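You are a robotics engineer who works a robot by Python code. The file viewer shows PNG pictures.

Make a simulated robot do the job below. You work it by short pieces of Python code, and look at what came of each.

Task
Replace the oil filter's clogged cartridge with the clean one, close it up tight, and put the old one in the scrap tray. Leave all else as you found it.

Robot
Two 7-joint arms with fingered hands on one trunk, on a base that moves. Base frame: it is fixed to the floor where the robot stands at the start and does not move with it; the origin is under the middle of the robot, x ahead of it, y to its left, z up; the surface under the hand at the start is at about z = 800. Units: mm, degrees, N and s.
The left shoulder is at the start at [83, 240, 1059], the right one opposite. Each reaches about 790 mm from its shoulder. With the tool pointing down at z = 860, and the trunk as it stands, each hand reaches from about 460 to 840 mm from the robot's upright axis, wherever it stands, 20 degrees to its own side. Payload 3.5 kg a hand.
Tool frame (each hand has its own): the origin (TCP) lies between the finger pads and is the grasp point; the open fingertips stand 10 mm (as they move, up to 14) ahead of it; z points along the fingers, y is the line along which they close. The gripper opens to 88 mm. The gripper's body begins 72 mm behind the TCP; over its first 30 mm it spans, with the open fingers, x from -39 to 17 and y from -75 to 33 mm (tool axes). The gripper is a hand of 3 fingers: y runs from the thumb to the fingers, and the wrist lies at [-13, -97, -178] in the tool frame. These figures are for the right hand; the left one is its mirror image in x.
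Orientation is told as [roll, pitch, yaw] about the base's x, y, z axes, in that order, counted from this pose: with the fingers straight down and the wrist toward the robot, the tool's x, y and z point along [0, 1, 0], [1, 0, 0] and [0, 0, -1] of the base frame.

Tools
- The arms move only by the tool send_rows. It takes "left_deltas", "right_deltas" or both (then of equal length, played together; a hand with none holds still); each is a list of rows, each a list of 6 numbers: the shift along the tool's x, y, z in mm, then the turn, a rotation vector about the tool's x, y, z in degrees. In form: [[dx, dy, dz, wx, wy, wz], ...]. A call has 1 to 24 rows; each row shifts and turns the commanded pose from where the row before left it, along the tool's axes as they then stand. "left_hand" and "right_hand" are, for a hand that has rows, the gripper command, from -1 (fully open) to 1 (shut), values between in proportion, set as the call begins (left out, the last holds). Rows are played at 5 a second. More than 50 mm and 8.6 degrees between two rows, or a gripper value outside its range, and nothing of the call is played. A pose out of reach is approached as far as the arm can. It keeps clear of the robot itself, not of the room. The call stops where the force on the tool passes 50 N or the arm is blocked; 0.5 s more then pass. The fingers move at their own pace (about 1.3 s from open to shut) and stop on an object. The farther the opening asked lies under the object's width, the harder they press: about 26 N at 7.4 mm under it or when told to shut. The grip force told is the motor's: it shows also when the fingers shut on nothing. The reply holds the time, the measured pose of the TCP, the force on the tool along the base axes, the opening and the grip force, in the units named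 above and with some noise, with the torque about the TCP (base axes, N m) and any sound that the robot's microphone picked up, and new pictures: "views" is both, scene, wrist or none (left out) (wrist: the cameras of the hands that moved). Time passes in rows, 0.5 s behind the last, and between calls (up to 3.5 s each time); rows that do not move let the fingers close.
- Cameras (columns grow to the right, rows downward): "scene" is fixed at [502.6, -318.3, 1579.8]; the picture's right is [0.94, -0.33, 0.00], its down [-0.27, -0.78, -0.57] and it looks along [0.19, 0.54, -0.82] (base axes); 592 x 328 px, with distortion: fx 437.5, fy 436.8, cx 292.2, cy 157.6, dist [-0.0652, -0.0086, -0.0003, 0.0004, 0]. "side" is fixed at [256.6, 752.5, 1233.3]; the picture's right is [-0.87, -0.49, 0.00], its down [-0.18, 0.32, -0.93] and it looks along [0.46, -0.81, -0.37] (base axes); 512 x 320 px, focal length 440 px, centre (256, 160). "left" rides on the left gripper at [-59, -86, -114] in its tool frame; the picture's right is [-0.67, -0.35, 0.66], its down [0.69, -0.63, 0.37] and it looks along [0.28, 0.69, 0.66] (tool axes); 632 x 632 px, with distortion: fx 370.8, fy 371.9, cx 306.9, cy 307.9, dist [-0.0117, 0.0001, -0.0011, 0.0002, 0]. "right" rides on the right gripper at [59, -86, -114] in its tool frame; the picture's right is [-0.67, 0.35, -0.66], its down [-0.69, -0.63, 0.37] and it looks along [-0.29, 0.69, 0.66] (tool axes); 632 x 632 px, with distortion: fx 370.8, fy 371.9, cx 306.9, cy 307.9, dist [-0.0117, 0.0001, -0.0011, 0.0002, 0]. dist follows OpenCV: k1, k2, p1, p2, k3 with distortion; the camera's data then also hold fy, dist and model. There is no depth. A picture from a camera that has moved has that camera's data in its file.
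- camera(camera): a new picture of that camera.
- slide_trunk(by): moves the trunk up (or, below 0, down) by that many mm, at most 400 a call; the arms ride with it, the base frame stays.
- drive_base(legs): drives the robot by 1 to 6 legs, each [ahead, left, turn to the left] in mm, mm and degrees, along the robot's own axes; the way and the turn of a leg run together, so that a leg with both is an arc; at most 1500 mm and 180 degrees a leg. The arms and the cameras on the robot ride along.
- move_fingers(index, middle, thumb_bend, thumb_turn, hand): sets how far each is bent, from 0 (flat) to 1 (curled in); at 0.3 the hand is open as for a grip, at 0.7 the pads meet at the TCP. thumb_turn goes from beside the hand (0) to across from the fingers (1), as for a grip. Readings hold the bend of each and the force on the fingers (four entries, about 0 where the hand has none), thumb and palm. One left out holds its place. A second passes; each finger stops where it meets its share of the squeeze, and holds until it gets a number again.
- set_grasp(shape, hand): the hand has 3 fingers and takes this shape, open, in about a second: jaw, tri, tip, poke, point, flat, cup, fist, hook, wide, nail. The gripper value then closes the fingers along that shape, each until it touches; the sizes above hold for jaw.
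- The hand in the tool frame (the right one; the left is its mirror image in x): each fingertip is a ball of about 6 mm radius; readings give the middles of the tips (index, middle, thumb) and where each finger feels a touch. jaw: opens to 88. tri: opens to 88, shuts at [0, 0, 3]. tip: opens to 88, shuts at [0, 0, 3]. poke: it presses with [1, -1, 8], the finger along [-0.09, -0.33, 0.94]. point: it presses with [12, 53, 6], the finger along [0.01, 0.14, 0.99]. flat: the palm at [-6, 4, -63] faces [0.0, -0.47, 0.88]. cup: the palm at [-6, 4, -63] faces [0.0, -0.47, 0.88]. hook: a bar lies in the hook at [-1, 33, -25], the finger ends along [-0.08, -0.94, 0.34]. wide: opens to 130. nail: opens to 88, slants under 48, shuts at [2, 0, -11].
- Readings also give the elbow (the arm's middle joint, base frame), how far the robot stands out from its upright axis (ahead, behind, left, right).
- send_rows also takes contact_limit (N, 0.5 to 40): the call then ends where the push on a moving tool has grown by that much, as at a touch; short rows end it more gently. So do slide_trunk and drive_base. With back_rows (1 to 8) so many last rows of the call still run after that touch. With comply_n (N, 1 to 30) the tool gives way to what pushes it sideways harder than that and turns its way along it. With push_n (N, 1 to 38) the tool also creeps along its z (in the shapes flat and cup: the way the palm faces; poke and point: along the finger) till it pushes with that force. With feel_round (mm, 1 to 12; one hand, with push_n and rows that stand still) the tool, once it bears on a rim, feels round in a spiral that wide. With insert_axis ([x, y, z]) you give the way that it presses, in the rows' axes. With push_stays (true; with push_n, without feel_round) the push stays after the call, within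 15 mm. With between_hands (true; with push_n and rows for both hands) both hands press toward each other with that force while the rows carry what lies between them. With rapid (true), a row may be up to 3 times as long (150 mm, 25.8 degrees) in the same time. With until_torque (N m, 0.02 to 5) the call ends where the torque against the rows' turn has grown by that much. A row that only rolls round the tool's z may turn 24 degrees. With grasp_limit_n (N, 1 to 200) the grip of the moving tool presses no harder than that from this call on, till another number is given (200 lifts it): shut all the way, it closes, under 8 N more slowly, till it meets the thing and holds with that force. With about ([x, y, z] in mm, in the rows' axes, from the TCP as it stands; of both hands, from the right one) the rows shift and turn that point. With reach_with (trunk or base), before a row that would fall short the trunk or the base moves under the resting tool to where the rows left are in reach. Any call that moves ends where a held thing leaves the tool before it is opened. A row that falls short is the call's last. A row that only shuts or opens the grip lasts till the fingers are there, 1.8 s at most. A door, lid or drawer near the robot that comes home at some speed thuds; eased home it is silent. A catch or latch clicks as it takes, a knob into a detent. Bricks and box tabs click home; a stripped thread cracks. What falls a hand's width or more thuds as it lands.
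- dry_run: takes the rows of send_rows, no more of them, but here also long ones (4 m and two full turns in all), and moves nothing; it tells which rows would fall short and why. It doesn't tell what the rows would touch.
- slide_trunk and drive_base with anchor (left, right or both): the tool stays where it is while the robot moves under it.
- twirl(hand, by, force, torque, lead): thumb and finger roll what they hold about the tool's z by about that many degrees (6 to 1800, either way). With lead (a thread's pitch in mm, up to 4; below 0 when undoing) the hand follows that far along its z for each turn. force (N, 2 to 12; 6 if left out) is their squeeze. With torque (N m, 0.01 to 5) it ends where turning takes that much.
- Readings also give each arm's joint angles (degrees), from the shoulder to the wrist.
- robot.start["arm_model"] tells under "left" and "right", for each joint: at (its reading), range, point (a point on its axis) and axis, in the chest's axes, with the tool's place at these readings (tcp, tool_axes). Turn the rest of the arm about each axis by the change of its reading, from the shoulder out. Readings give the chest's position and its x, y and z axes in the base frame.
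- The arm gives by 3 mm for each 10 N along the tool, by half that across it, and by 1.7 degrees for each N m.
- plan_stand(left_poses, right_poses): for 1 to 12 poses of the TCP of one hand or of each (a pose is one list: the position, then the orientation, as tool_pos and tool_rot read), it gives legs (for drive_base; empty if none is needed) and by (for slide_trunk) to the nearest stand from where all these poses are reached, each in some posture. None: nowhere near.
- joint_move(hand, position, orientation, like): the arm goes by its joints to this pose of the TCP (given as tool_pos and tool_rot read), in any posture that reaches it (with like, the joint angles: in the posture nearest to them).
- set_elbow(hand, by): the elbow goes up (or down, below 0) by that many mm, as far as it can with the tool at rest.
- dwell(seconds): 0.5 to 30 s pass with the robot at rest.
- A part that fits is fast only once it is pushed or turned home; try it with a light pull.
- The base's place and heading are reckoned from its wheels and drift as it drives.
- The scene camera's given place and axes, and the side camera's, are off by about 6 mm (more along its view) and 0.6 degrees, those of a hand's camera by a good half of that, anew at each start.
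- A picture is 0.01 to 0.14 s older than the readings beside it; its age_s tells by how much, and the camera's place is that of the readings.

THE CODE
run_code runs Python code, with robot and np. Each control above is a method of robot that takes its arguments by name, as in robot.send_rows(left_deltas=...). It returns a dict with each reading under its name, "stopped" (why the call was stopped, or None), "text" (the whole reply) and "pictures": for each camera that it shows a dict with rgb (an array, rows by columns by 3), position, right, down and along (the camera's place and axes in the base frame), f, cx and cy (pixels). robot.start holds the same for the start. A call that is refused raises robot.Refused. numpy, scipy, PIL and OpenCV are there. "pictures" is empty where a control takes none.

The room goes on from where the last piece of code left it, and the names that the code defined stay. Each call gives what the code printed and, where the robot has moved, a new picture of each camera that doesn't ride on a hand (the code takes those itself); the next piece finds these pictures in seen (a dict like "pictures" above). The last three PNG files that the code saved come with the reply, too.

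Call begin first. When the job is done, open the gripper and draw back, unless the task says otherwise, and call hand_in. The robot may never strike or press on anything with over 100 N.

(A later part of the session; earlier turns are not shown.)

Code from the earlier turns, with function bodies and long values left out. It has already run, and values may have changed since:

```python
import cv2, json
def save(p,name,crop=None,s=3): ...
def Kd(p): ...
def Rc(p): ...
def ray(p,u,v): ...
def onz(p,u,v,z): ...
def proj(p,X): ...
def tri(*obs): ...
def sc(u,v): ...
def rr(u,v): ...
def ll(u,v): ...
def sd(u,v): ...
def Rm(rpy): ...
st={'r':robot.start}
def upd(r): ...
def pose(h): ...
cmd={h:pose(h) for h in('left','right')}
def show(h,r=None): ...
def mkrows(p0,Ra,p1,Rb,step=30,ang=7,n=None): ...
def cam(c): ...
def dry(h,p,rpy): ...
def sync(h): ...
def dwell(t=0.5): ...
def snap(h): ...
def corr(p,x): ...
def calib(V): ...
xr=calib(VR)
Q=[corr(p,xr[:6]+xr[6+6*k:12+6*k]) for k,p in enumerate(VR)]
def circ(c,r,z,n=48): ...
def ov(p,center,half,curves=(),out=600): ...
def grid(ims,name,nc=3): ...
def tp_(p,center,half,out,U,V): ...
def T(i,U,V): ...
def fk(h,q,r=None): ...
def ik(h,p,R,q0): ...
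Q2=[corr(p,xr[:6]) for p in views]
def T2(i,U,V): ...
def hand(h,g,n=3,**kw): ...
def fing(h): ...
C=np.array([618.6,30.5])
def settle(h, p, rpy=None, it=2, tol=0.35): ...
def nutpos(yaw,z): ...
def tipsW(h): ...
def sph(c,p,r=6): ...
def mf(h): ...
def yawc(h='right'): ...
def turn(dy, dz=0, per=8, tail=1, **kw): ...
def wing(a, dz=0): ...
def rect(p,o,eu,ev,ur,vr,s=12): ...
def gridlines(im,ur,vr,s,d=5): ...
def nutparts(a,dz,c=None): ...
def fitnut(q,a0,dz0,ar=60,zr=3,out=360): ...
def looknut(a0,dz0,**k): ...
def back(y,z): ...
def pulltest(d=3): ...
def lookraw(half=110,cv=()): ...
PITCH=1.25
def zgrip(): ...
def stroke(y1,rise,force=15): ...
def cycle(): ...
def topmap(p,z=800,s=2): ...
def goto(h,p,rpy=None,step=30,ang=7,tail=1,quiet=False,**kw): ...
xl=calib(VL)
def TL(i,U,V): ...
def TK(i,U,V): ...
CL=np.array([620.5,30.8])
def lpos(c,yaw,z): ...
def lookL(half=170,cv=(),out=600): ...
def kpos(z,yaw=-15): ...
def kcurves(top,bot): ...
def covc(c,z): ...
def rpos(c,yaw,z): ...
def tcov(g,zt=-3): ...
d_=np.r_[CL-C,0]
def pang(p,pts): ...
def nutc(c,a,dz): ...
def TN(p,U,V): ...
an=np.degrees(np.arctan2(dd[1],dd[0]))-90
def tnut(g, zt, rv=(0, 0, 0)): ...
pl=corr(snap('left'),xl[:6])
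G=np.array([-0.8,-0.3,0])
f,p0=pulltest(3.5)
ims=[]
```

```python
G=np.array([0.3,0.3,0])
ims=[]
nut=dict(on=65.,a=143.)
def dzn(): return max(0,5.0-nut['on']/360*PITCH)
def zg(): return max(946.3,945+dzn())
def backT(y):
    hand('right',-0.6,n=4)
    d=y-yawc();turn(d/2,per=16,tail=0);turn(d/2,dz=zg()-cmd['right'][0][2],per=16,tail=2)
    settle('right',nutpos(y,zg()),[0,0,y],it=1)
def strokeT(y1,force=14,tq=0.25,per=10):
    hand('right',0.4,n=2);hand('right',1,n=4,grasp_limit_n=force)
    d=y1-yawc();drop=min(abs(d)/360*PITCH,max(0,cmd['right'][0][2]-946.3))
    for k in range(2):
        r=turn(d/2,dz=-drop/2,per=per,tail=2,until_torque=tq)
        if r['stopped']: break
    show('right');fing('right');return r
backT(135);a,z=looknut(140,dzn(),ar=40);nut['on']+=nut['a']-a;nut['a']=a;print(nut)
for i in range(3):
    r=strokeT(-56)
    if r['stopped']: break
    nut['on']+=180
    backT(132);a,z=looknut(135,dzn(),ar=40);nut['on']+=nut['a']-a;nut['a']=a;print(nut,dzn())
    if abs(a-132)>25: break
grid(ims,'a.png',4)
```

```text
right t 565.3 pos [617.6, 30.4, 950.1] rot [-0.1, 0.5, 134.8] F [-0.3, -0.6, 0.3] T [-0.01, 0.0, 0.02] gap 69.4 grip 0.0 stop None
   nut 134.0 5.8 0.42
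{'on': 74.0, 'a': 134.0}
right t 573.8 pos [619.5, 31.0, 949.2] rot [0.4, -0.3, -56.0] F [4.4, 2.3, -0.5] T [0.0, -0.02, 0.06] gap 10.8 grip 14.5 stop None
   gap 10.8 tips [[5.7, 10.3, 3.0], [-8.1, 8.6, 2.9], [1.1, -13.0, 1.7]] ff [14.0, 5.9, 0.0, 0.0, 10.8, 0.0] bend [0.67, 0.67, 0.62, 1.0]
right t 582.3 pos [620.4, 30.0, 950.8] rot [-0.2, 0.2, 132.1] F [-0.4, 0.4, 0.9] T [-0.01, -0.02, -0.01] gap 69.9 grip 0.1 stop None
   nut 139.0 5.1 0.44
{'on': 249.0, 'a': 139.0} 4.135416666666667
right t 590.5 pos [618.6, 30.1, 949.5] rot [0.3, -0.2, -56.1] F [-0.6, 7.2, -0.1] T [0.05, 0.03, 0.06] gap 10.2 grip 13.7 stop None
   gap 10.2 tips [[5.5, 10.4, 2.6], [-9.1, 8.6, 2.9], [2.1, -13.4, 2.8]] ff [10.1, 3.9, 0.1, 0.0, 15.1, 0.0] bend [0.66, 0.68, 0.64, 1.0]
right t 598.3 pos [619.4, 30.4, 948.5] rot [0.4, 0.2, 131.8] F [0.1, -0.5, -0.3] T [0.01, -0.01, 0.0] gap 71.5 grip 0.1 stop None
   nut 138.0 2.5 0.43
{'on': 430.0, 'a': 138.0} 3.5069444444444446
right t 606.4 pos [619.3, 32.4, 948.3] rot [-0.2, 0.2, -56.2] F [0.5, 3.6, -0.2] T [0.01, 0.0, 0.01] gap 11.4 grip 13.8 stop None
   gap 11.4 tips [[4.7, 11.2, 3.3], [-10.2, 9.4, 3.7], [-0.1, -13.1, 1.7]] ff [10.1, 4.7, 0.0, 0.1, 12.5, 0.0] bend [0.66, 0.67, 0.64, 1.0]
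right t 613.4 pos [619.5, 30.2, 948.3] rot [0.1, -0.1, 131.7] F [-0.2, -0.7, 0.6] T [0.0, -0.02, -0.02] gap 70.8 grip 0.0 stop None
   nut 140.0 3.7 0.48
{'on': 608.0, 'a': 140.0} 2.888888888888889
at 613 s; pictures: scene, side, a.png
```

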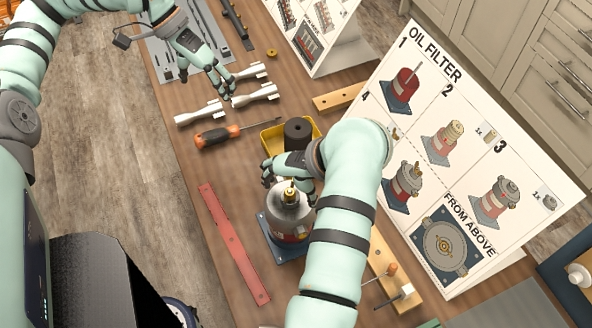

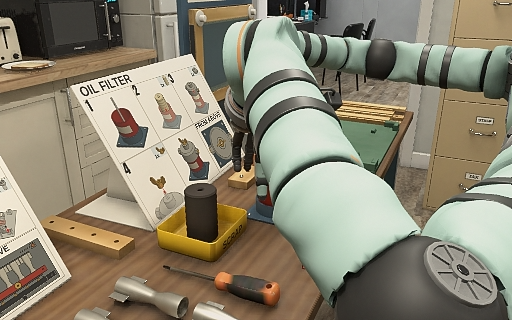

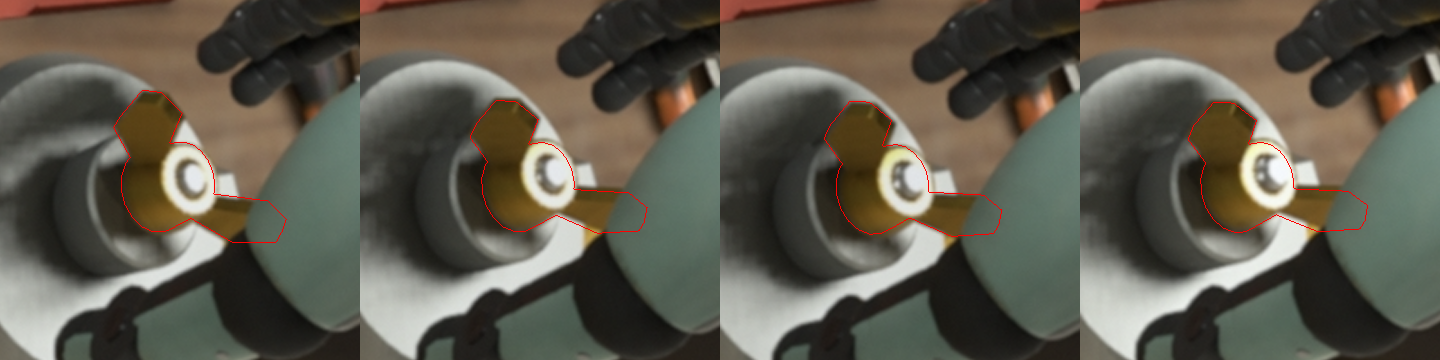

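```python
ims=[]
for i in range(4):
    r=strokeT(-56,per=8 if i<3 else 5)
    if r['stopped']: break
    nut['on']+=180
    backT(132);a,z=looknut(135,dzn(),ar=40);nut['on']+=nut['a']-a;nut['a']=a;print(nut,dzn())
    if abs(a-132)>25: break
if r['stopped']: print(r['text']);lookraw(100);ims[-1]=cv2.resize(ims[-1],(360,360))
grid(ims,'a.png',4)
```

```text
right t 622.6 pos [618.0, 30.9, 947.1] rot [-0.2, -0.3, -56.4] F [4.3, 5.9, -0.6] T [0.02, -0.01, 0.06] gap 9.7 grip 13.5 stop None
   gap 9.7 tips [[4.7, 11.9, 3.6], [-9.3, 9.6, 3.5], [1.8, -13.7, 3.4]] ff [12.9, 6.1, 0.0, 0.0, 13.8, 0.0] bend [0.65, 0.67, 0.65, 1.0]
right t 630.2 pos [619.8, 31.3, 947.7] rot [0.2, 0.1, 132.1] F [0.8, 0.2, 0.3] T [0.0, -0.03, -0.01] gap 70.3 grip 0.1 stop None
   nut 138.0 2.1 0.48
{'on': 790.0, 'a': 138.0} 2.256944444444444
right t 639.4 pos [619.7, 30.0, 947.8] rot [0.1, 0.0, -56.2] F [1.8, 6.8, -0.3] T [0.03, 0.0, 0.05] gap 10.5 grip 13.7 stop None
   gap 10.5 tips [[4.9, 10.6, 2.8], [-8.9, 9.1, 2.9], [0.0, -13.0, 2.3]] ff [10.9, 2.8, 0.0, 0.0, 13.1, 0.1] bend [0.66, 0.68, 0.64, 1.0]
right t 646.4 pos [618.5, 30.5, 945.8] rot [0.1, 0.2, 132.1] F [-0.4, -0.1, 0.4] T [0.02, -0.02, -0.01] gap 69.9 grip 0.1 stop None
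   nut 139.0 2.0 0.47
{'on': 969.0, 'a': 139.0} 1.6354166666666665
right t 655.9 pos [618.6, 31.3, 946.5] rot [0.2, 0.0, -56.2] F [2.7, 2.7, -0.3] T [-0.04, -0.02, 0.0] gap 12.3 grip 14.0 stop None
   gap 12.3 tips [[5.6, 11.1, 2.3], [-9.3, 9.5, 3.1], [1.3, -12.4, 1.7]] ff [10.3, 4.9, 0.0, 0.0, 11.9, 0.0] bend [0.66, 0.67, 0.63, 1.0]
right t 662.7 pos [619.2, 30.0, 945.9] rot [0.0, 0.0, 132.1] F [-0.7, -0.5, -0.3] T [0.02, 0.02, -0.03] gap 70.7 grip 0.0 stop None
   nut 139.0 1.4 0.46
{'on': 1149.0, 'a': 139.0} 1.0104166666666665
right t 674.6 pos [620.0, 31.6, 945.2] rot [-0.2, -0.2, -56.2] F [3.4, 2.0, -0.2] T [0.01, 0.0, 0.03] gap 12.0 grip 14.4 stop None
   gap 12.0 tips [[4.6, 10.9, 3.4], [-8.7, 10.5, 2.9], [-0.7, -13.5, 2.4]] ff [13.2, 4.5, 0.0, 0.0, 11.5, 0.1] bend [0.66, 0.66, 0.63, 1.0]
right t 682.1 pos [617.8, 32.6, 945.9] rot [0.1, -0.1, 132.2] F [-0.5, -0.1, 0.2] T [-0.03, -0.02, 0.04] gap 69.9 grip 0.0 stop None
   nut 141.0 2.2 0.47
{'on': 1327.0, 'a': 141.0} 0.3923611111111116
at 682 s; pictures: scene, side, a.png
```

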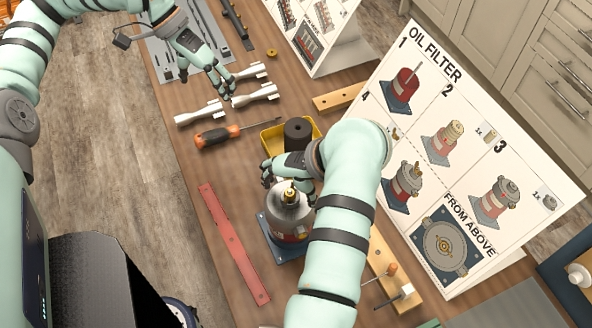

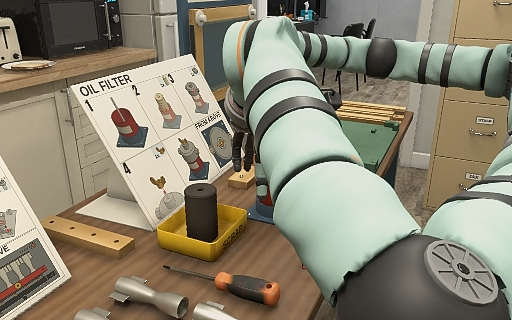

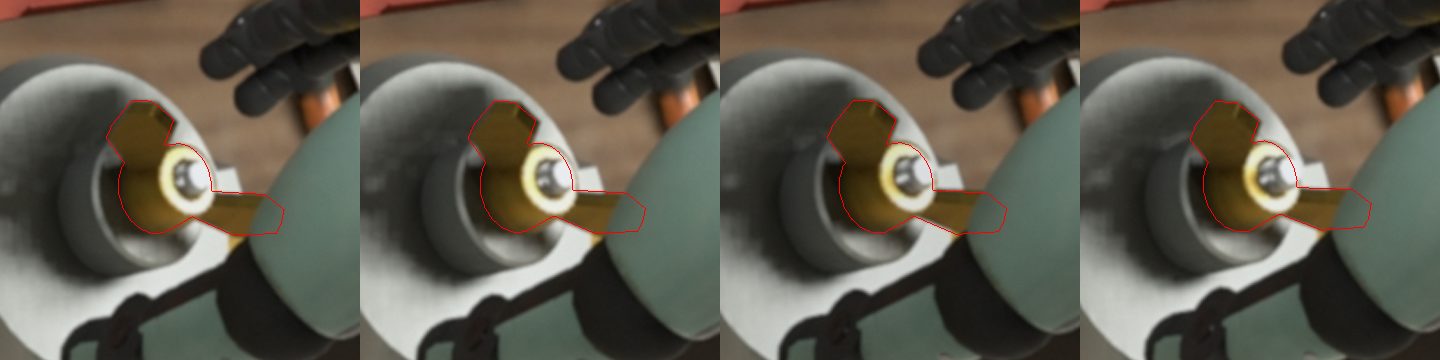

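```python
ims=[]
goto('right',nutpos(136,947),[0,0,136],quiet=True)
hand('right',0.4,n=2);hand('right',1,n=5,grasp_limit_n=20)
def axT():
    r=st['r'];a,R=pose('right');F=np.array(r['right_ft_force']);T=np.array(r['right_wrist_torque'])
    return T[2]+np.cross((a-np.array([*C,a[2]]))/1000,F)[2]
turn(-56,per=7,tail=1,until_torque=0.2);show('right')
while yawc()>-50 and not st['r']['stopped']:
    r=turn(-10,per=2.5,tail=2,until_torque=0.25);print(round(yawc()),round(axT(),2),r['right_ft_force'],r['right_tool_pos'],r['right_finger_gap'],r['right_fingertips'],r['stopped'])
    if axT()>0.25: break
lookraw(100);grid(ims,'a.png',1)
```

```text
right t 688.5 pos [616.2, 29.1, 946.6] rot [0.2, 0.0, 80.4] F [-11.8, -5.4, 0.4] T [0.02, -0.18, 0.03] gap 8.1 grip 19.9 stop None
70 -0.03 [-7.5, 3.1, 0.5] [615.4, 32.4, 947.3] 6.8 [[7.7, 5.4, 1.9], [-10.3, 11.2, 3.9], [4.2, -9.6, 2.7]] None
60 0.07 [-9.9, 11.3, 0.2] [614.2, 36.5, 946.4] 6.1 [[4.2, 5.0, 1.6], [-10.7, 9.9, 2.2], [6.5, -4.7, -0.6]] None
50 0.03 [-8.0, 14.6, -0.6] [615.1, 37.0, 946.5] 4.7 [[3.8, 4.7, 1.6], [-11.2, 11.1, 3.8], [6.0, -4.3, 0.6]] None
40 0.01 [-1.7, 12.1, -0.1] [614.9, 35.0, 946.9] 4.3 [[4.6, 4.2, 2.5], [-9.8, 11.4, 4.4], [7.7, -3.9, 0.4]] None
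30 0.07 [-0.5, 11.7, -0.3] [617.1, 36.0, 946.5] 4.2 [[5.4, 3.8, 1.8], [-9.8, 11.4, 4.4], [7.4, -4.0, 0.8]] None
20 0.07 [1.0, 14.8, -0.1] [617.7, 37.0, 946.2] 4.3 [[6.1, 3.1, 2.9], [-7.8, 11.8, 3.9], [5.8, -4.5, 0.7]] None
10 0.07 [2.7, 14.5, 0.8] [617.6, 37.0, 948.0] 5.4 [[6.8, 2.8, 1.6], [-11.1, 10.4, 4.1], [5.7, -6.3, 0.9]] None
0 0.13 [5.3, 14.1, -0.4] [619.1, 37.8, 947.1] 5.8 [[6.8, 2.8, 1.6], [-11.1, 10.4, 4.1], [5.7, -6.3, 0.9]] None
-10 0.09 [4.6, 13.2, 0.4] [619.3, 36.0, 946.0] 5.8 [[7.2, 2.3, 2.2], [-8.1, 11.7, 4.1], [6.3, -7.0, 1.4]] None
-20 0.1 [7.2, 13.3, 0.4] [619.5, 35.9, 946.2] 5.5 [[7.2, 2.3, 2.2], [-7.7, 12.9, 3.6], [6.3, -7.0, 1.4]] None
-30 0.12 [8.1, 14.2, 0.8] [620.6, 35.3, 947.9] 4.5 [[6.5, 3.5, 2.0], [-13.0, 11.0, 2.4], [5.5, -6.2, 0.9]] None
-40 0.02 [3.8, 7.4, 0.7] [619.5, 33.3, 947.8] 5.4 [[9.0, 2.3, 1.8], [-10.3, 13.9, 3.7], [7.3, -6.0, 1.2]] None
-50 0.13 [8.5, 12.3, 0.6] [620.7, 36.4, 948.0] 4.2 [[8.0, 2.3, 2.3], [-9.2, 14.1, 5.0], [3.8, -6.9, 0.7]] None
-60 0.2 [28.8, 21.1, -0.2] [626.1, 36.7, 947.1] 6.9 [[2.7, 0.0, 0.9], [-8.5, 13.8, 5.2], [-4.2, -8.7, 0.7]] None
at 708 s; pictures: scene, side, a.png
```

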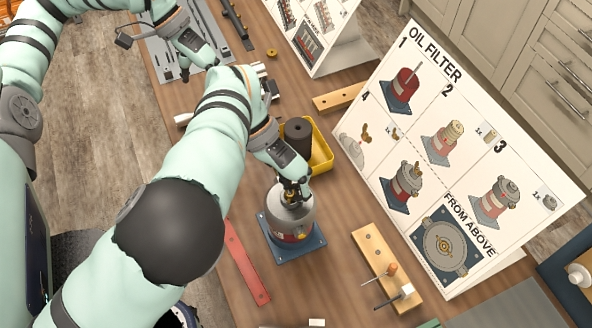

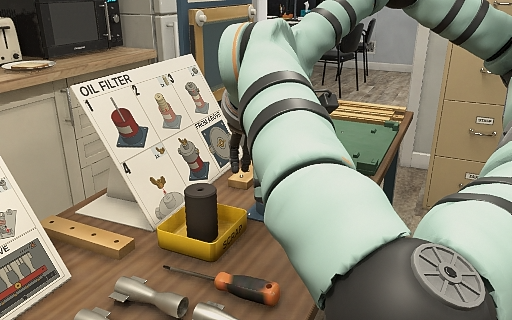

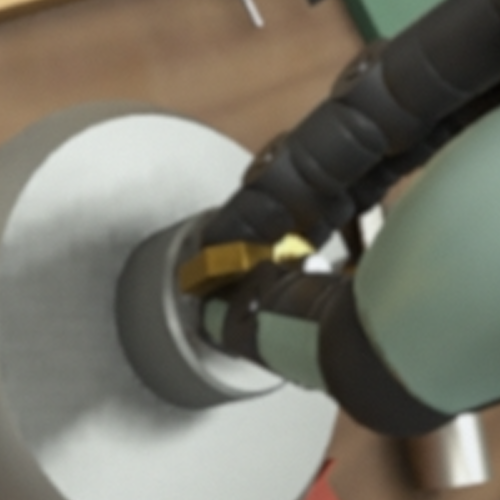

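```python
ims=[]
turn(8,per=4,tail=1);show('right')
hand('right',-0.6,n=5);show('right')
goto('right',nutpos(yawc(),985),step=8)
goto('right',[*C,985],[0,0,5]);settle('right',[617.2,30.4,983.5],[0,0,5],it=1)
qa_=corr(snap('right'),xr[:6]);a,z,s_,im=fitnut(qa_,0,0,ar=60);print(a,z,s_)
goto('right',[617.1,30.8,983.9],[0,0,65]);qb_=corr(snap('right'),xr[:6]);print(fitnut(qb_,0,0,ar=60)[:3])
grid([ov(p,[*C,935],80,[],600) for p in(Q2[0],qa_,Q2[1],qb_)],'a.png',2)
```

```text
right t 709.1 pos [625.6, 38.1, 947.3] rot [0.9, -0.4, -51.6] F [27.9, 20.7, 0.6] T [0.08, -0.17, 0.19] gap 6.5 grip 19.9 stop None
right t 712.7 pos [627.3, 40.1, 946.1] rot [1.6, -0.6, -51.3] F [-0.6, 0.2, -0.4] T [-0.02, 0.03, -0.02] gap 72.3 grip 0.0 stop None
right t 714.2 pos [616.3, 32.1, 985.0] rot [0.0, 0.1, -51.4] F [0.2, 0.8, -0.6] T [0.0, -0.02, -0.01] gap 72.3 grip 0.1 stop None
right t 716.4 pos [618.2, 31.9, 985.2] rot [-0.4, 0.0, 5.4] F [0.8, 0.5, 0.4] T [-0.01, 0.01, 0.0] gap 72.3 grip 0.1 stop None
right t 717.3 pos [617.9, 30.7, 982.8] rot [0.1, -0.3, 5.3] F [0.2, -0.1, -1.0] T [0.0, 0.03, 0.01] gap 72.3 grip 0.1 stop None
-23.0 2.6 0.62
right t 720.0 pos [618.3, 29.5, 982.0] rot [0.2, -0.3, 64.9] F [0.3, -0.2, 0.6] T [0.04, 0.0, -0.03] gap 72.3 grip 0.1 stop None
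(-25.0, 2.8, np.float64(0.61))
at 720 s; pictures: scene, side, a.png
```

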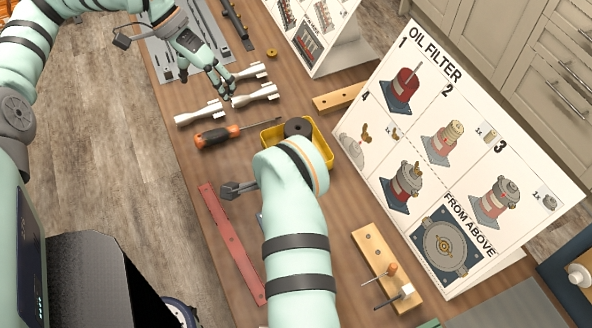

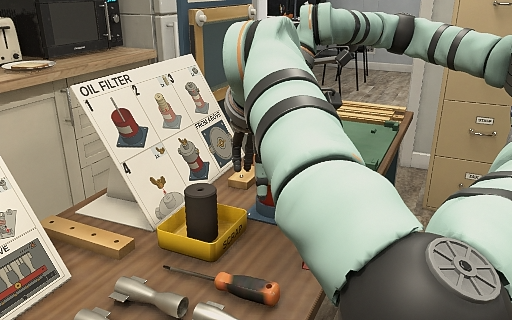

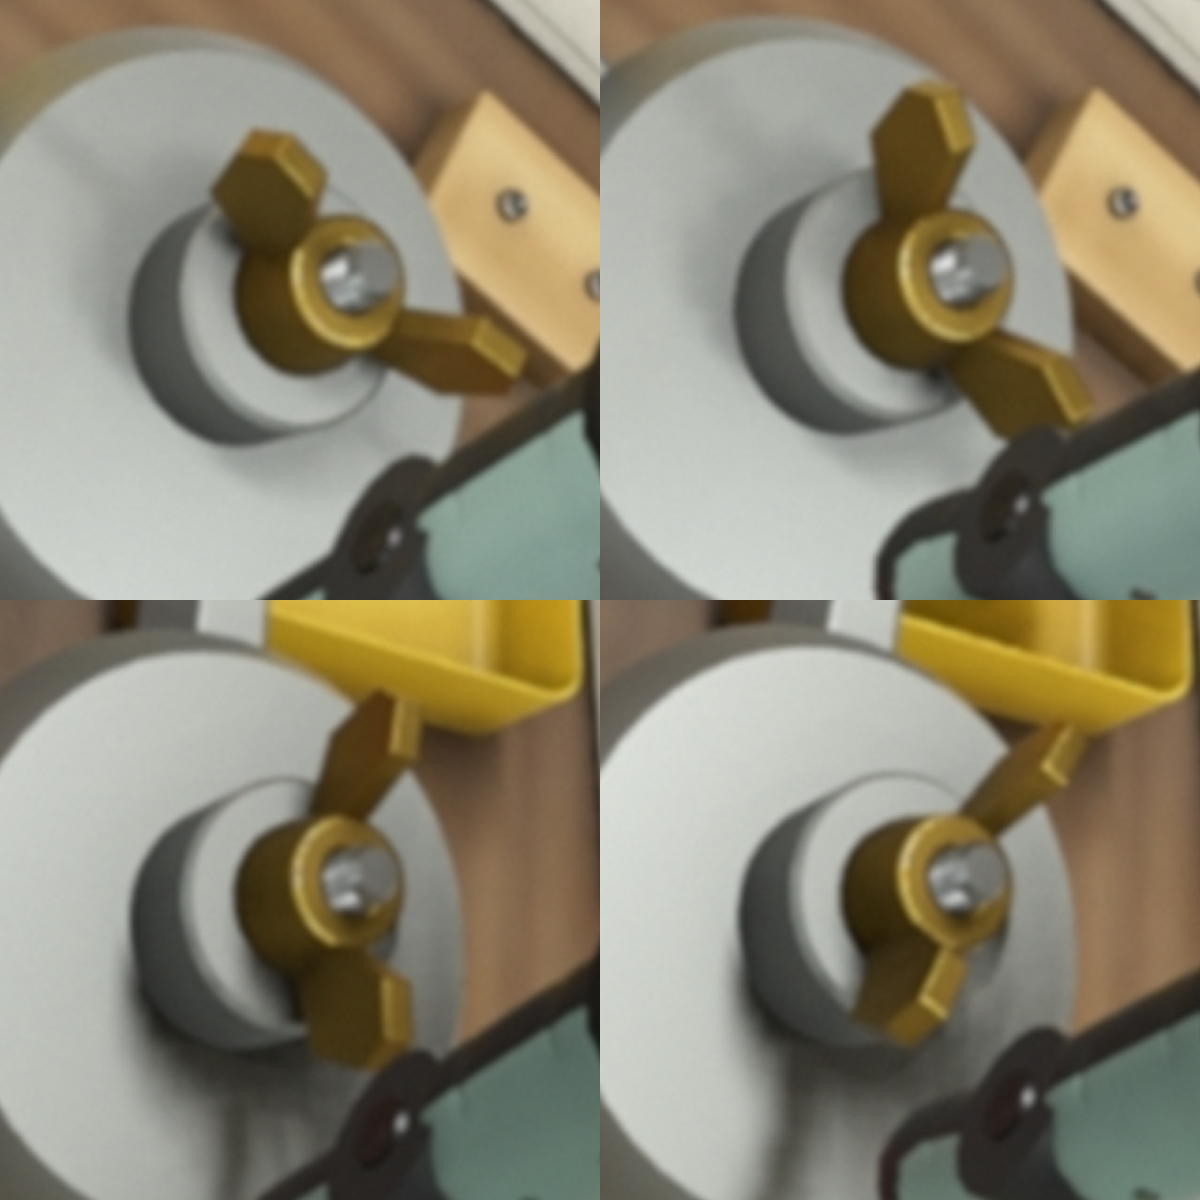

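```python
nut['on']+=165;nut['a']=-24
goto('right',[*C,990],[0,0,-24])
upd(robot.set_grasp(shape='tip',hand='right'));fing('right')
hand('right',0.5,n=6);fing('right')
G=np.array([17.,0,0])
goto('right',nutpos(-24,975),[0,0,-24],step=10);settle('right',nutpos(-24,975),[0,0,-24],it=1)
r=goto('right',nutpos(-24,953),[0,0,-24],step=3,contact_limit=3);settle('right',nutpos(-24,953),[0,0,-24],tol=0.7);fing('right')
q=corr(snap('right'),xr[:6]);grid([ov(q,[*C,945],130,nutc(C,-24,0)+[sph(c,q) for c in tipsW('right')],800)],'a.png',1)
```

```text
right t 723.4 pos [619.9, 29.8, 991.1] rot [0.1, 0.3, -23.9] F [0.3, 0.0, -0.4] T [0.03, 0.0, 0.02] gap 72.3 grip 0.1 stop None
   gap 81.4 tips [[-0.8, 48.5, 2.3], [-7.1, -2.7, -38.6], [0.3, -49.1, 0.7]] ff [0.0, 0.1, 0.0, 0.1, 0.0, 0.1] bend [0.31, 0.92, 0.33, 0.97]
   gap 20.1 tips [[-0.6, 16.0, 4.8], [-6.3, -2.7, -40.0], [0.2, -18.0, 3.2]] ff [0.0, 0.0, 0.0, 0.1, 0.0, 0.0] bend [0.6, 0.93, 0.6, 1.0]
right t 727.6 pos [614.0, 15.1, 975.0] rot [0.2, 0.4, -23.7] F [0.2, -0.4, -0.3] T [0.0, 0.0, 0.0] gap 20.1 grip 0.0 stop None
right t 728.7 pos [610.1, 14.3, 975.8] rot [0.2, -0.2, -24.2] F [-0.2, -0.4, 0.0] T [0.03, 0.02, -0.04] gap 20.1 grip 0.0 stop None
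right t 730.7 pos [611.0, 14.1, 952.0] rot [0.1, -0.1, -24.2] F [-0.7, 0.3, -0.6] T [0.01, -0.06, 0.0] gap 20.1 grip 0.0 stop None
right t 732.9 pos [611.7, 15.2, 954.0] rot [-0.4, 0.0, -23.9] F [1.2, 0.6, 0.3] T [0.03, 0.01, 0.0] gap 20.1 grip 0.0 stop None
   gap 20.1 tips [[-0.6, 16.0, 4.8], [-6.3, -2.7, -40.0], [0.2, -18.0, 3.2]] ff [0.0, 0.0, 0.1, 0.0, 0.0, 0.0] bend [0.6, 0.93, 0.6, 1.0]
at 733 s; pictures: scene, side, a.png
```

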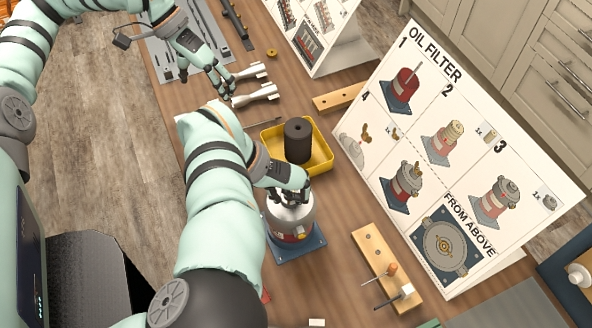

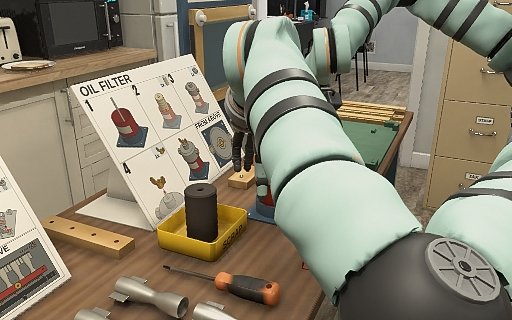

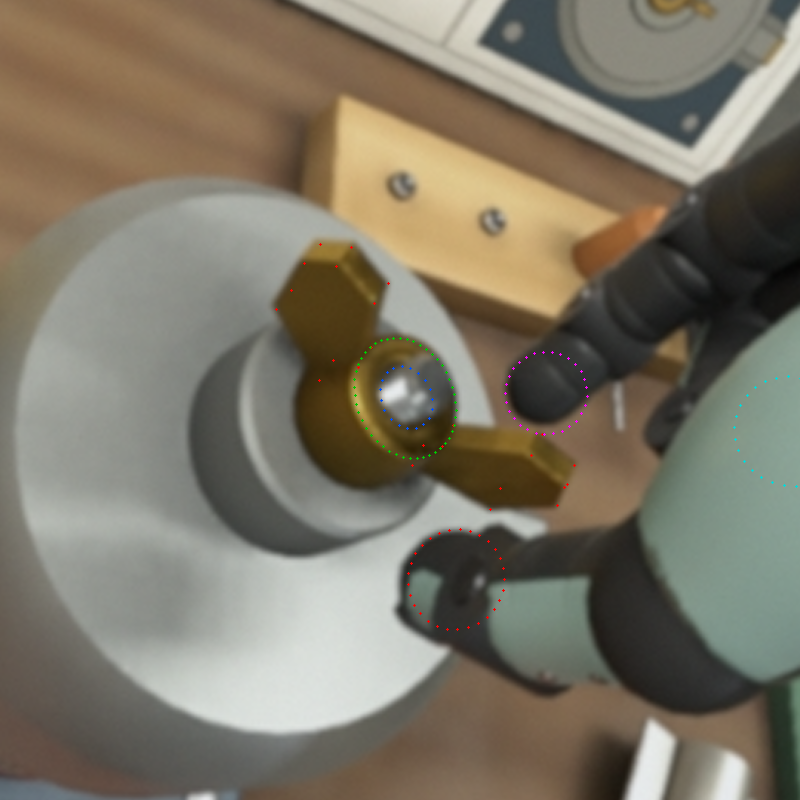

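```python
ims=[]
hand('right',1,n=5,grasp_limit_n=24);show('right');fing('right')
def axTm():
    Ts=[];r=dwell(0.5);a,R=pose('right');F=np.array(r['right_mean force']);T=np.array(r['right_wrist_torque'])
    return T[2]+np.cross((a-np.array([*C,a[2]]))/1000,F)[2],F
for k in range(10):
    r=turn(-3,per=1.5,tail=1);t,F=axTm()
    print(round(yawc(),1),st['r']['right_tool_rot'][2],'T',round(t,2),F,st['r']['right_tool_pos'],st['r']['right_fingertips'][0],st['r']['right_fingertips'][2],r['stopped'],[l for l in r['text'].split('\n') if 'sound' in l or 'heard' in l])
    looknut(-30,0.5,ar=20,zr=1)
    if t>0.33 or np.linalg.norm(F)>24 or r['stopped']: break
grid(ims,'a.png',5)
```

```text
right t 735.6 pos [612.1, 16.0, 953.2] rot [-0.4, -0.1, -24.0] F [1.1, -0.5, 0.4] T [-0.01, -0.07, 0.01] gap 0.1 grip 23.5 stop None
   gap 0.1 tips [[1.1, 5.1, 4.4], [-7.2, -2.9, -47.8], [0.2, -5.4, 1.8]] ff [23.0, 0.0, 0.0, 0.0, 22.4, 0.0] bend [0.69, 0.99, 0.7, 1.0]
-27.0 -26.8 T -0.02 [1.6 0.3 1.4] [612.0, 16.0, 952.9] [1.1, 5.1, 4.4] [0.2, -5.4, 1.8] None []
   nut -24.0 -1.3 0.44
-30.0 -29.6 T 0.05 [4.5 0.5 2.2] [611.7, 16.0, 952.9] [1.1, 5.1, 4.4] [0.2, -5.4, 1.8] None []
   nut -24.0 -1.3 0.42
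-33.0 -32.9 T 0.09 [6.7 0.2 0. ] [611.3, 16.1, 952.0] [1.1, 5.1, 4.4] [0.2, -5.4, 1.8] None []
   nut -24.0 -0.1 0.4
-36.0 -35.8 T 0.11 [ 6.7 -1.1  1.6] [611.3, 16.6, 951.8] [1.1, 5.1, 4.4] [0.1, -4.5, 2.2] None []
   nut -23.0 -0.3 0.42
-39.0 -38.7 T 0.16 [ 8.5 -2.9  1.6] [611.4, 17.5, 950.8] [1.0, 6.2, 4.0] [-0.9, -3.6, 1.7] None []
   nut -23.0 0.1 0.43
-42.0 -41.9 T 0.2 [ 8.6 -2.9  1. ] [611.0, 17.8, 950.8] [1.0, 6.2, 4.0] [0.0, -3.5, 1.9] None []
   nut -25.0 -1.3 0.42
-45.0 -45.2 T 0.2 [ 8.6 -3.2  0.2] [609.2, 17.8, 952.3] [1.0, 6.2, 4.0] [0.0, -3.5, 1.9] None []
   nut -28.0 1.7 0.4
-48.0 -47.8 T 0.17 [ 8.2 -2.7  0.3] [608.7, 18.5, 953.5] [1.0, 6.2, 4.0] [0.0, -3.5, 1.9] None []
   nut -29.0 1.5 0.39
-51.0 -50.5 T 0.23 [ 9.  -5.4  1.4] [609.1, 18.6, 951.5] [1.0, 6.2, 4.0] [0.0, -3.5, 1.9] None []
   nut -33.0 -0.9 0.43
-54.0 -53.7 T 0.25 [ 9.5 -6.2  1.7] [608.1, 18.8, 951.8] [1.0, 6.2, 4.0] [0.0, -3.5, 1.9] None []
   nut -37.0 0.9 0.4
at 748 s; pictures: scene, side, a.png
```

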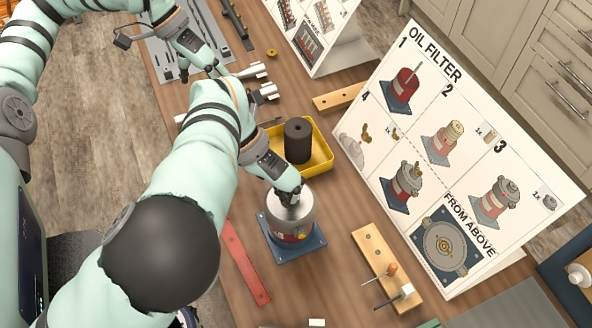

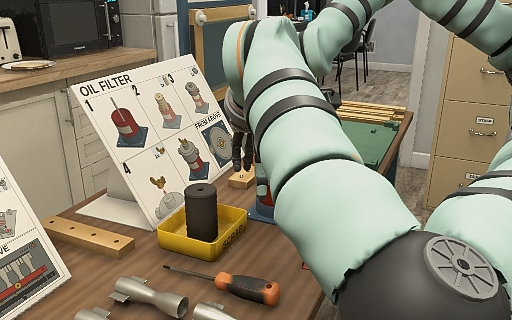

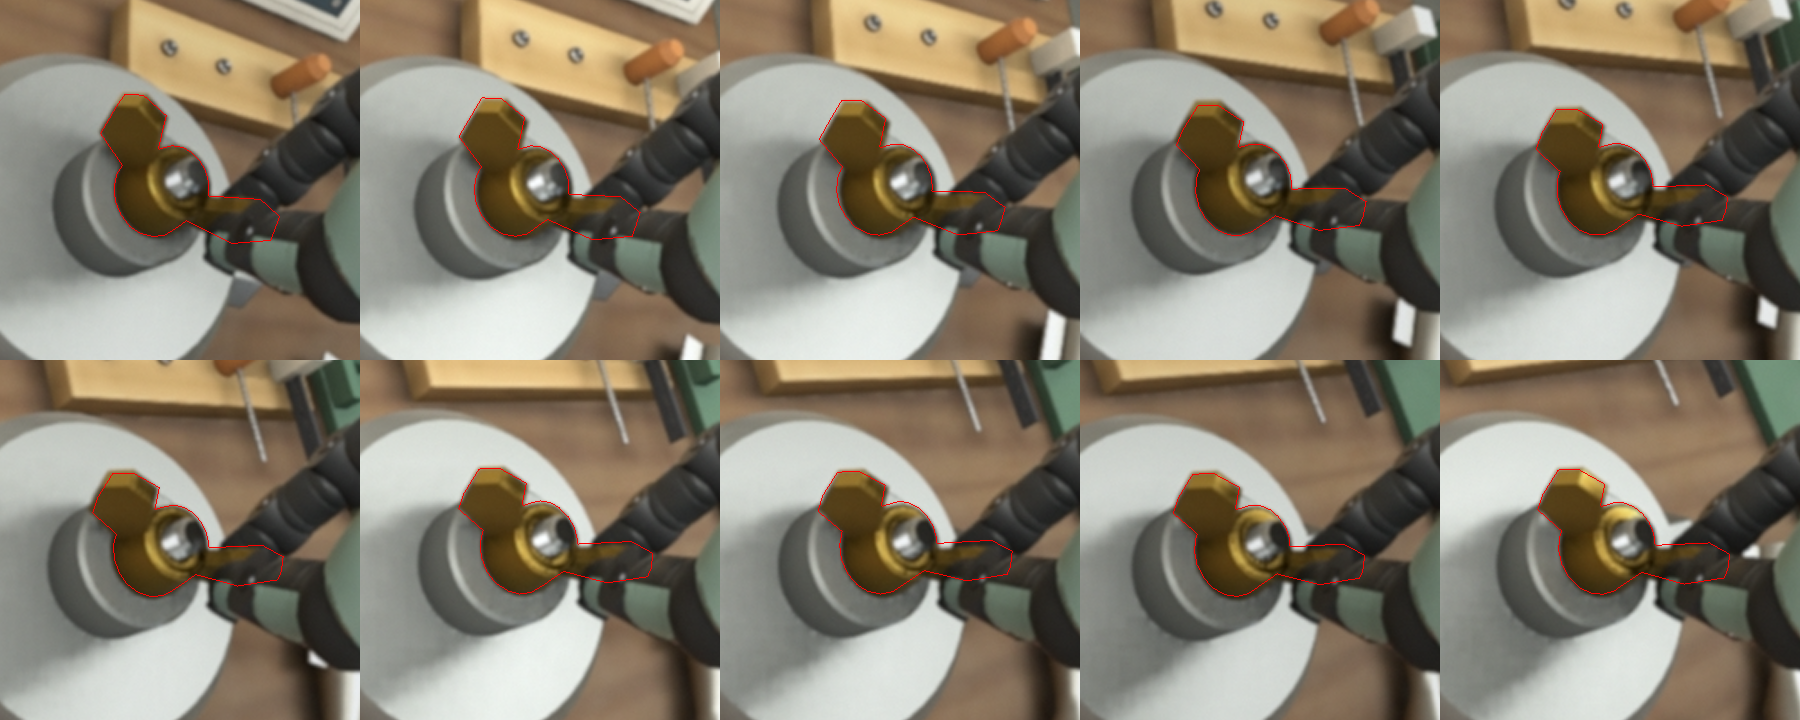

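```python
ims=[]
turn(12,per=3,tail=1);show('right')
hand('right',0.45,n=4);a,z=looknut(-37,0.5,ar=20,zr=1)
goto('right',cmd['right'][0]+[0,0,30],step=10)
y=min(a+180,141)
goto('right',[*C,985],[0,0,40],quiet=True);goto('right',nutpos(y,980),[0,0,y]);settle('right',nutpos(y,978),[0,0,y],it=1)
r=goto('right',nutpos(y,953),[0,0,y],step=3,contact_limit=3);settle('right',nutpos(y,953),[0,0,y],tol=0.7)
looknut(y,0.5,ar=20,zr=1)
hand('right',1,n=5,grasp_limit_n=26);show('right');fing('right')
for k in range(16):
    r=turn(-4,per=2,tail=1);t,F=axTm()
    print(round(yawc(),1),st['r']['right_tool_rot'][2],'T',round(t,2),F,st['r']['right_tool_pos'],st['r']['right_fingertips'][0],st['r']['right_fingertips'][2],r['stopped'],[l for l in r['text'].split('\n') if 'sound' in l or 'heard' in l])
    a,z=looknut(yawc()+12,0.5,ar=20,zr=1)
    if t>0.36 or np.linalg.norm(F)>24 or r['stopped']: break
grid(ims[:2]+ims[2:][-3:],'a.png',5)
```

```text
right t 749.3 pos [608.5, 17.3, 950.7] rot [-0.4, -0.2, -42.1] F [1.0, -2.1, -0.4] T [-0.05, -0.02, 0.03] gap 0.1 grip 24.0 stop None
   nut -39.0 -1.3 0.67
right t 752.3 pos [607.2, 17.5, 982.3] rot [-0.3, -0.2, -41.9] F [0.5, -0.1, 0.1] T [0.0, -0.02, -0.01] gap 25.6 grip 0.1 stop None
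right t 758.5 pos [630.0, 44.6, 979.2] rot [0.3, 0.1, 140.9] F [0.6, 0.3, -0.5] T [-0.03, 0.0, 0.02] gap 25.6 grip 0.1 stop None
right t 759.5 pos [629.2, 41.8, 978.9] rot [0.3, 0.1, 140.8] F [-0.5, 1.8, 0.1] T [0.03, -0.02, 0.02] gap 25.6 grip 0.0 stop None
right t 761.7 pos [629.0, 43.5, 954.3] rot [-0.1, -0.1, 141.0] F [0.4, 0.1, 0.8] T [-0.01, -0.01, 0.02] gap 25.6 grip 0.1 stop None
right t 763.7 pos [630.1, 43.2, 953.8] rot [-0.1, -0.1, 141.0] F [-0.3, -0.4, -0.5] T [0.0, -0.03, -0.02] gap 25.6 grip 0.1 stop None
   nut 142.0 -0.5 0.76
right t 767.0 pos [630.0, 42.8, 953.8] rot [0.5, 0.1, 141.0] F [2.9, -0.1, -0.2] T [0.02, -0.01, -0.06] gap 1.1 grip 25.9 stop None
   gap 1.1 tips [[1.4, 4.9, 2.8], [-6.3, -1.9, -49.7], [-0.8, -4.1, 2.1]] ff [22.0, 0.0, 0.1, 0.0, 24.4, 0.0] bend [0.7, 1.0, 0.72, 1.0]
137.0 137.2 T 0.06 [-1.9  1.2  0.2] [629.9, 43.0, 952.0] [1.2, 5.8, 3.2] [-0.8, -4.1, 2.1] None []
   nut 141.0 0.5 0.44
133.0 133.3 T 0.07 [-2.6  2.  -0.5] [630.0, 42.6, 952.0] [1.2, 5.8, 3.2] [-0.3, -4.5, 2.3] None []
   nut 142.0 -1.3 0.5
129.0 129.2 T 0.08 [-2.5  2.5  0.3] [630.1, 42.5, 953.2] [1.2, 5.8, 3.2] [0.4, -2.1, 1.4] None []
   nut 142.0 0.5 0.44
125.0 125.1 T 0.13 [-3.9  5.2  0. ] [631.1, 41.3, 953.6] [0.4, 6.7, 3.4] [-0.9, -3.2, 1.8] None []
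   nut 143.0 -0.9 0.45
121.0 121.4 T 0.24 [-7.3  6.3  0.6] [631.2, 40.4, 952.9] [0.4, 8.6, 3.0] [0.0, -1.9, 0.9] None []
   nut 143.0 -0.3 0.4
117.0 117.5 T 0.27 [-8.7  5.3 -0.1] [631.5, 40.0, 953.0] [0.4, 8.6, 3.0] [0.0, -1.9, 0.9] None []
   nut 141.0 -0.7 0.35
113.0 113.4 T 0.29 [-8.2  6.8  0. ] [631.3, 39.3, 952.2] [0.4, 8.6, 3.0] [-0.7, -1.6, 0.7] None []
   nut 139.0 -0.3 0.37
109.0 109.6 T 0.28 [-7.8  8.3 -0.3] [632.5, 38.9, 952.3] [0.4, 8.6, 3.0] [0.2, -1.9, 0.7] None []
   nut 136.0 -0.1 0.34
105.0 105.5 T 0.31 [-7.3  9.   0. ] [633.3, 37.9, 952.9] [0.4, 8.6, 3.0] [0.2, -1.9, 0.7] None []
   nut 134.0 -1.3 0.31
101.0 101.3 T 0.3 [-5.4 11.  -1. ] [632.4, 37.6, 952.8] [0.4, 8.6, 3.0] [1.0, -1.6, 2.2] None []
   nut 129.0 0.9 0.33
97.0 97.3 T 0.3 [-3.3 12.  -0.3] [633.8, 36.3, 953.5] [0.4, 8.6, 3.0] [1.0, -1.6, 2.2] None []
   nut 127.0 0.7 0.34
93.0 93.7 T 0.38 [-4.8 12.6  0.1] [633.2, 35.6, 952.4] [0.4, 8.6, 3.0] [1.0, -1.6, 2.2] None []
   nut 124.0 -0.3 0.39
at 783 s; pictures: scene, side, a.png
```

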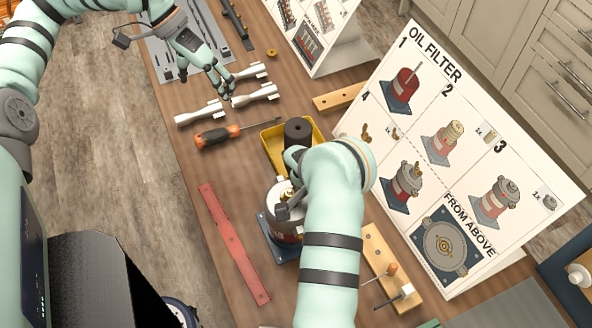

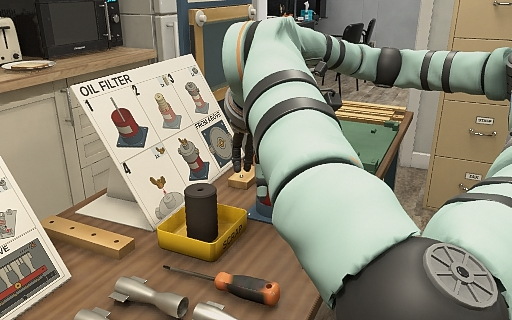

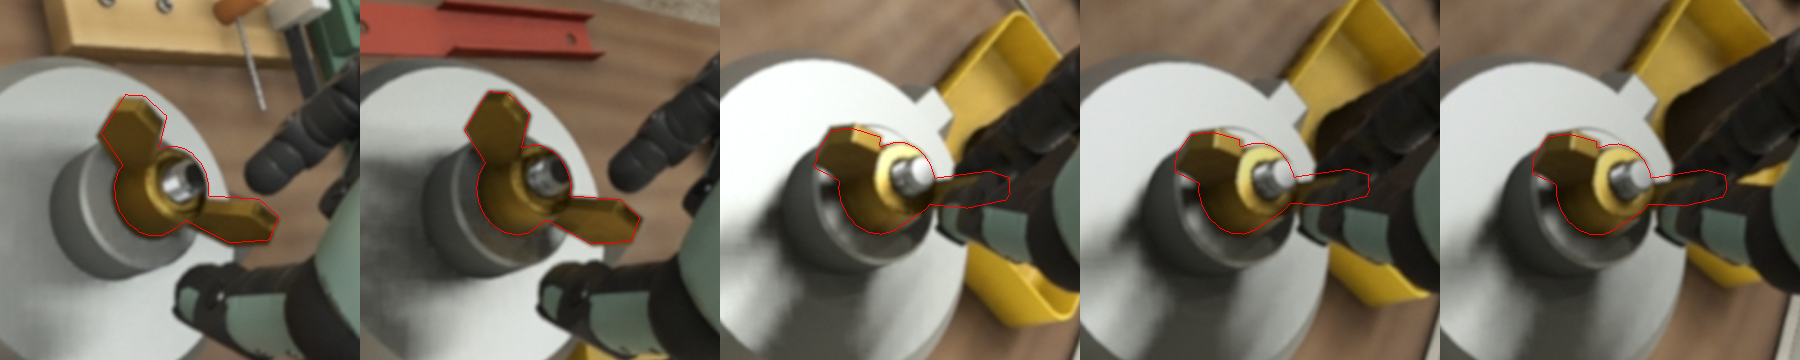

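```python
ims=[]
turn(26,per=4,tail=1);show('right')
hand('right',0.45,n=4);a,z=looknut(124,0.5,ar=20,zr=1)
y=a+5
goto('right',nutpos(y,953),[0,0,y],step=3);settle('right',nutpos(y,953),[0,0,y],tol=0.8,it=1)
hand('right',1,n=5,grasp_limit_n=200);show('right');fing('right')
turn(-20,per=3,tail=1);print(axTm())
for k in range(16):
    r=turn(-4,per=2,tail=1);t,F=axTm()
    print(round(yawc(),1),st['r']['right_tool_rot'][2],'T',round(t,2),F,st['r']['right_tool_pos'],st['r']['right_fingertips'][0],st['r']['right_fingertips'][2],r['stopped'],[l for l in r['text'].split('\n') if 'sound' in l or 'heard' in l])
    a,z=looknut(a,0.5,ar=15,zr=1)
    if t>0.48 or np.linalg.norm(F)>26 or r['stopped'] or a-yawc()>48: break
grid(ims[:1]+ims[1:][-4:],'a.png',5)
```

```text
right t 784.3 pos [634.4, 39.4, 953.3] rot [0.0, 0.2, 119.0] F [5.6, 2.8, -0.3] T [-0.02, 0.01, 0.04] gap 1.4 grip 26.0 stop None
   nut 121.0 0.9 0.63
right t 788.9 pos [633.3, 40.4, 954.7] rot [0.1, 0.3, 126.1] F [0.4, 0.7, 1.1] T [0.02, 0.02, -0.04] gap 25.5 grip 0.0 stop None
right t 789.9 pos [630.8, 42.2, 950.8] rot [0.0, -0.4, 126.0] F [0.3, 0.5, 0.6] T [0.03, -0.02, -0.02] gap 25.5 grip 0.1 stop None
right t 792.3 pos [633.0, 39.5, 950.4] rot [0.0, -0.4, 126.0] F [2.2, -1.7, 0.5] T [0.0, 0.02, -0.03] gap 0.2 grip 26.1 stop None
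   gap 0.2 tips [[1.2, 3.0, 3.1], [-6.3, -1.5, -46.6], [0.9, -6.3, 1.6]] ff [22.9, 0.0, 0.0, 0.0, 25.2, 0.0] bend [0.71, 0.99, 0.69, 1.0]
(np.float64(0.17944999999999964), array([-5.2,  8.2,  0.1]))
102.0 102.5 T 0.19 [-4.2  8.2  0. ] [632.9, 38.4, 950.5] [1.1, 5.1, 2.7] [-1.9, -4.3, 0.6] None []
   nut 123.0 1.7 0.36
98.0 98.2 T 0.26 [-5.3 11.6  0.1] [633.0, 36.7, 950.8] [0.5, 6.1, 3.8] [-2.7, -2.7, 0.7] None []
   nut 124.0 0.3 0.41
94.0 94.4 T 0.31 [-5.3 13.3  0.3] [632.5, 35.5, 951.0] [1.4, 7.4, 3.6] [-2.1, -1.3, 2.2] None []
   nut 123.0 1.9 0.44
90.0 90.4 T 0.32 [-4.8 14.7  0.1] [632.5, 35.2, 951.2] [0.3, 7.1, 3.9] [-1.0, -2.1, 1.1] None []
   nut 123.0 2.3 0.41
86.0 86.3 T 0.42 [-3.6 16.  -0.4] [633.0, 35.0, 950.2] [1.4, 7.1, 4.9] [-1.0, -2.1, 1.1] None []
   nut 122.0 1.5 0.4
82.0 82.4 T 0.38 [-3. 16.  0.] [632.8, 34.3, 950.1] [0.4, 7.5, 3.8] [-1.0, -2.1, 1.1] None []
   nut 119.0 0.5 0.41
78.0 78.4 T 0.27 [-5.7 15.4 -0. ] [631.4, 33.5, 951.7] [0.4, 7.5, 3.8] [-4.3, 0.0, 0.0] None []
   nut 117.0 0.9 0.44
74.0 74.3 T 0.28 [-6. 18. -0.] [630.8, 33.0, 951.8] [2.0, 7.8, 4.5] [-4.3, 1.5, 0.1] None []
   nut 116.0 -0.1 0.48
70.0 70.3 T 0.33 [-7.1 20.  -0.1] [631.2, 32.1, 950.4] [1.6, 9.4, 4.3] [-5.0, 2.5, -1.3] None []
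   nut 122.0 0.1 0.39
at 807 s; pictures: scene, side, a.png
```

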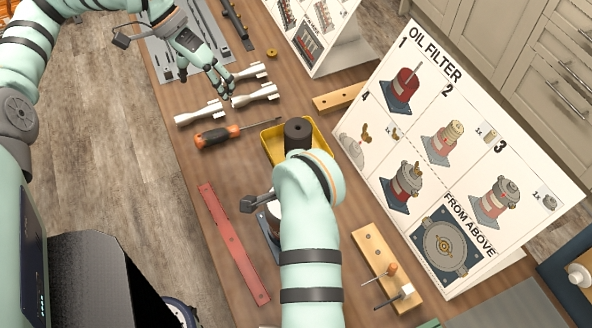

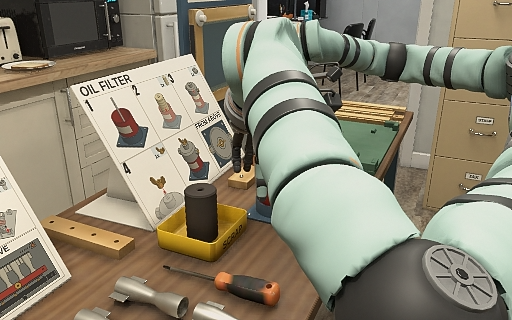

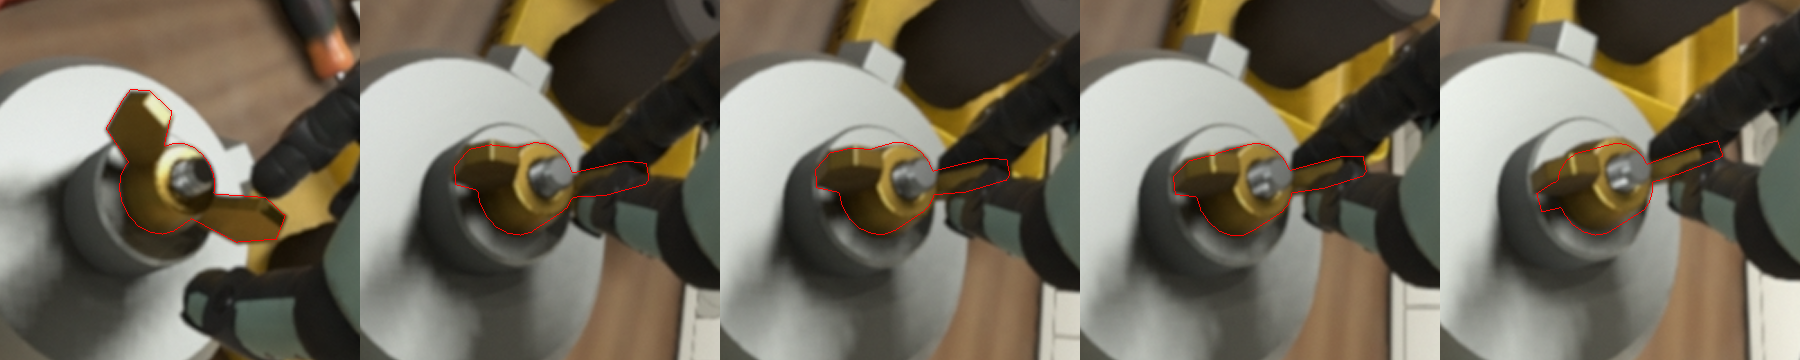

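```python
ims=[]
turn(36,per=4,tail=1);show('right')
hand('right',0.3,n=4);show('right')
goto('right',cmd['right'][0]+[0,0,35],step=8,contact_limit=6)
goto('right',[*C,990],[0,0,60],quiet=True)
upd(robot.set_grasp(shape='jaw',hand='right'));hand('right',-1,n=3)
goto('right',[617.1,30.8,984],[0,0,65]);qb_=corr(snap('right'),xr[:6]);print(fitnut(qb_,-62,0,ar=30)[:3])
goto('right',[*C,990],[0,0,0],quiet=True)
goto('right',[558.1,-29.6,991.1],[0,-20,0]);qc_=corr(snap('right'),xr[:6]);print(fitnut(qc_,-62,0,ar=30)[:3])
grid([ov(Q2[1],[*C,925],110,[],700),ov(qb_,[*C,925],110,[],700),ov(Q[5],[*C,900],140,[],700),ov(qc_,[*C,900],140,[],700)],'a.png',2)
```

```text
right t 808.8 pos [633.6, 35.0, 952.2] rot [0.3, -0.5, 105.9] F [-0.1, -0.8, 1.9] T [0.07, 0.01, -0.09] gap 0.2 grip 26.0 stop None
right t 811.0 pos [633.0, 36.4, 949.4] rot [0.2, -0.5, 106.1] F [-0.6, -0.8, 0.2] T [0.04, -0.03, 0.0] gap 31.4 grip 0.0 stop None
right t 812.8 pos [633.2, 35.3, 986.0] rot [0.2, -0.5, 106.1] F [-0.2, 0.0, 1.3] T [0.01, 0.01, 0.01] gap 31.4 grip 0.1 stop None
right t 816.9 pos [617.6, 32.7, 982.4] rot [0.4, 0.0, 64.9] F [-0.4, -0.2, -0.4] T [0.01, 0.01, -0.02] gap 82.2 grip 0.0 stop None
(-65.0, 1.6, np.float64(0.53))
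right t 821.3 pos [558.3, -29.8, 989.1] rot [0.2, -20.0, -0.1] F [0.1, 0.1, 0.0] T [-0.01, 0.01, -0.01] gap 82.2 grip 0.0 stop None
(-67.0, 1.4, np.float64(0.66))
at 822 s; pictures: scene, side, a.png
```

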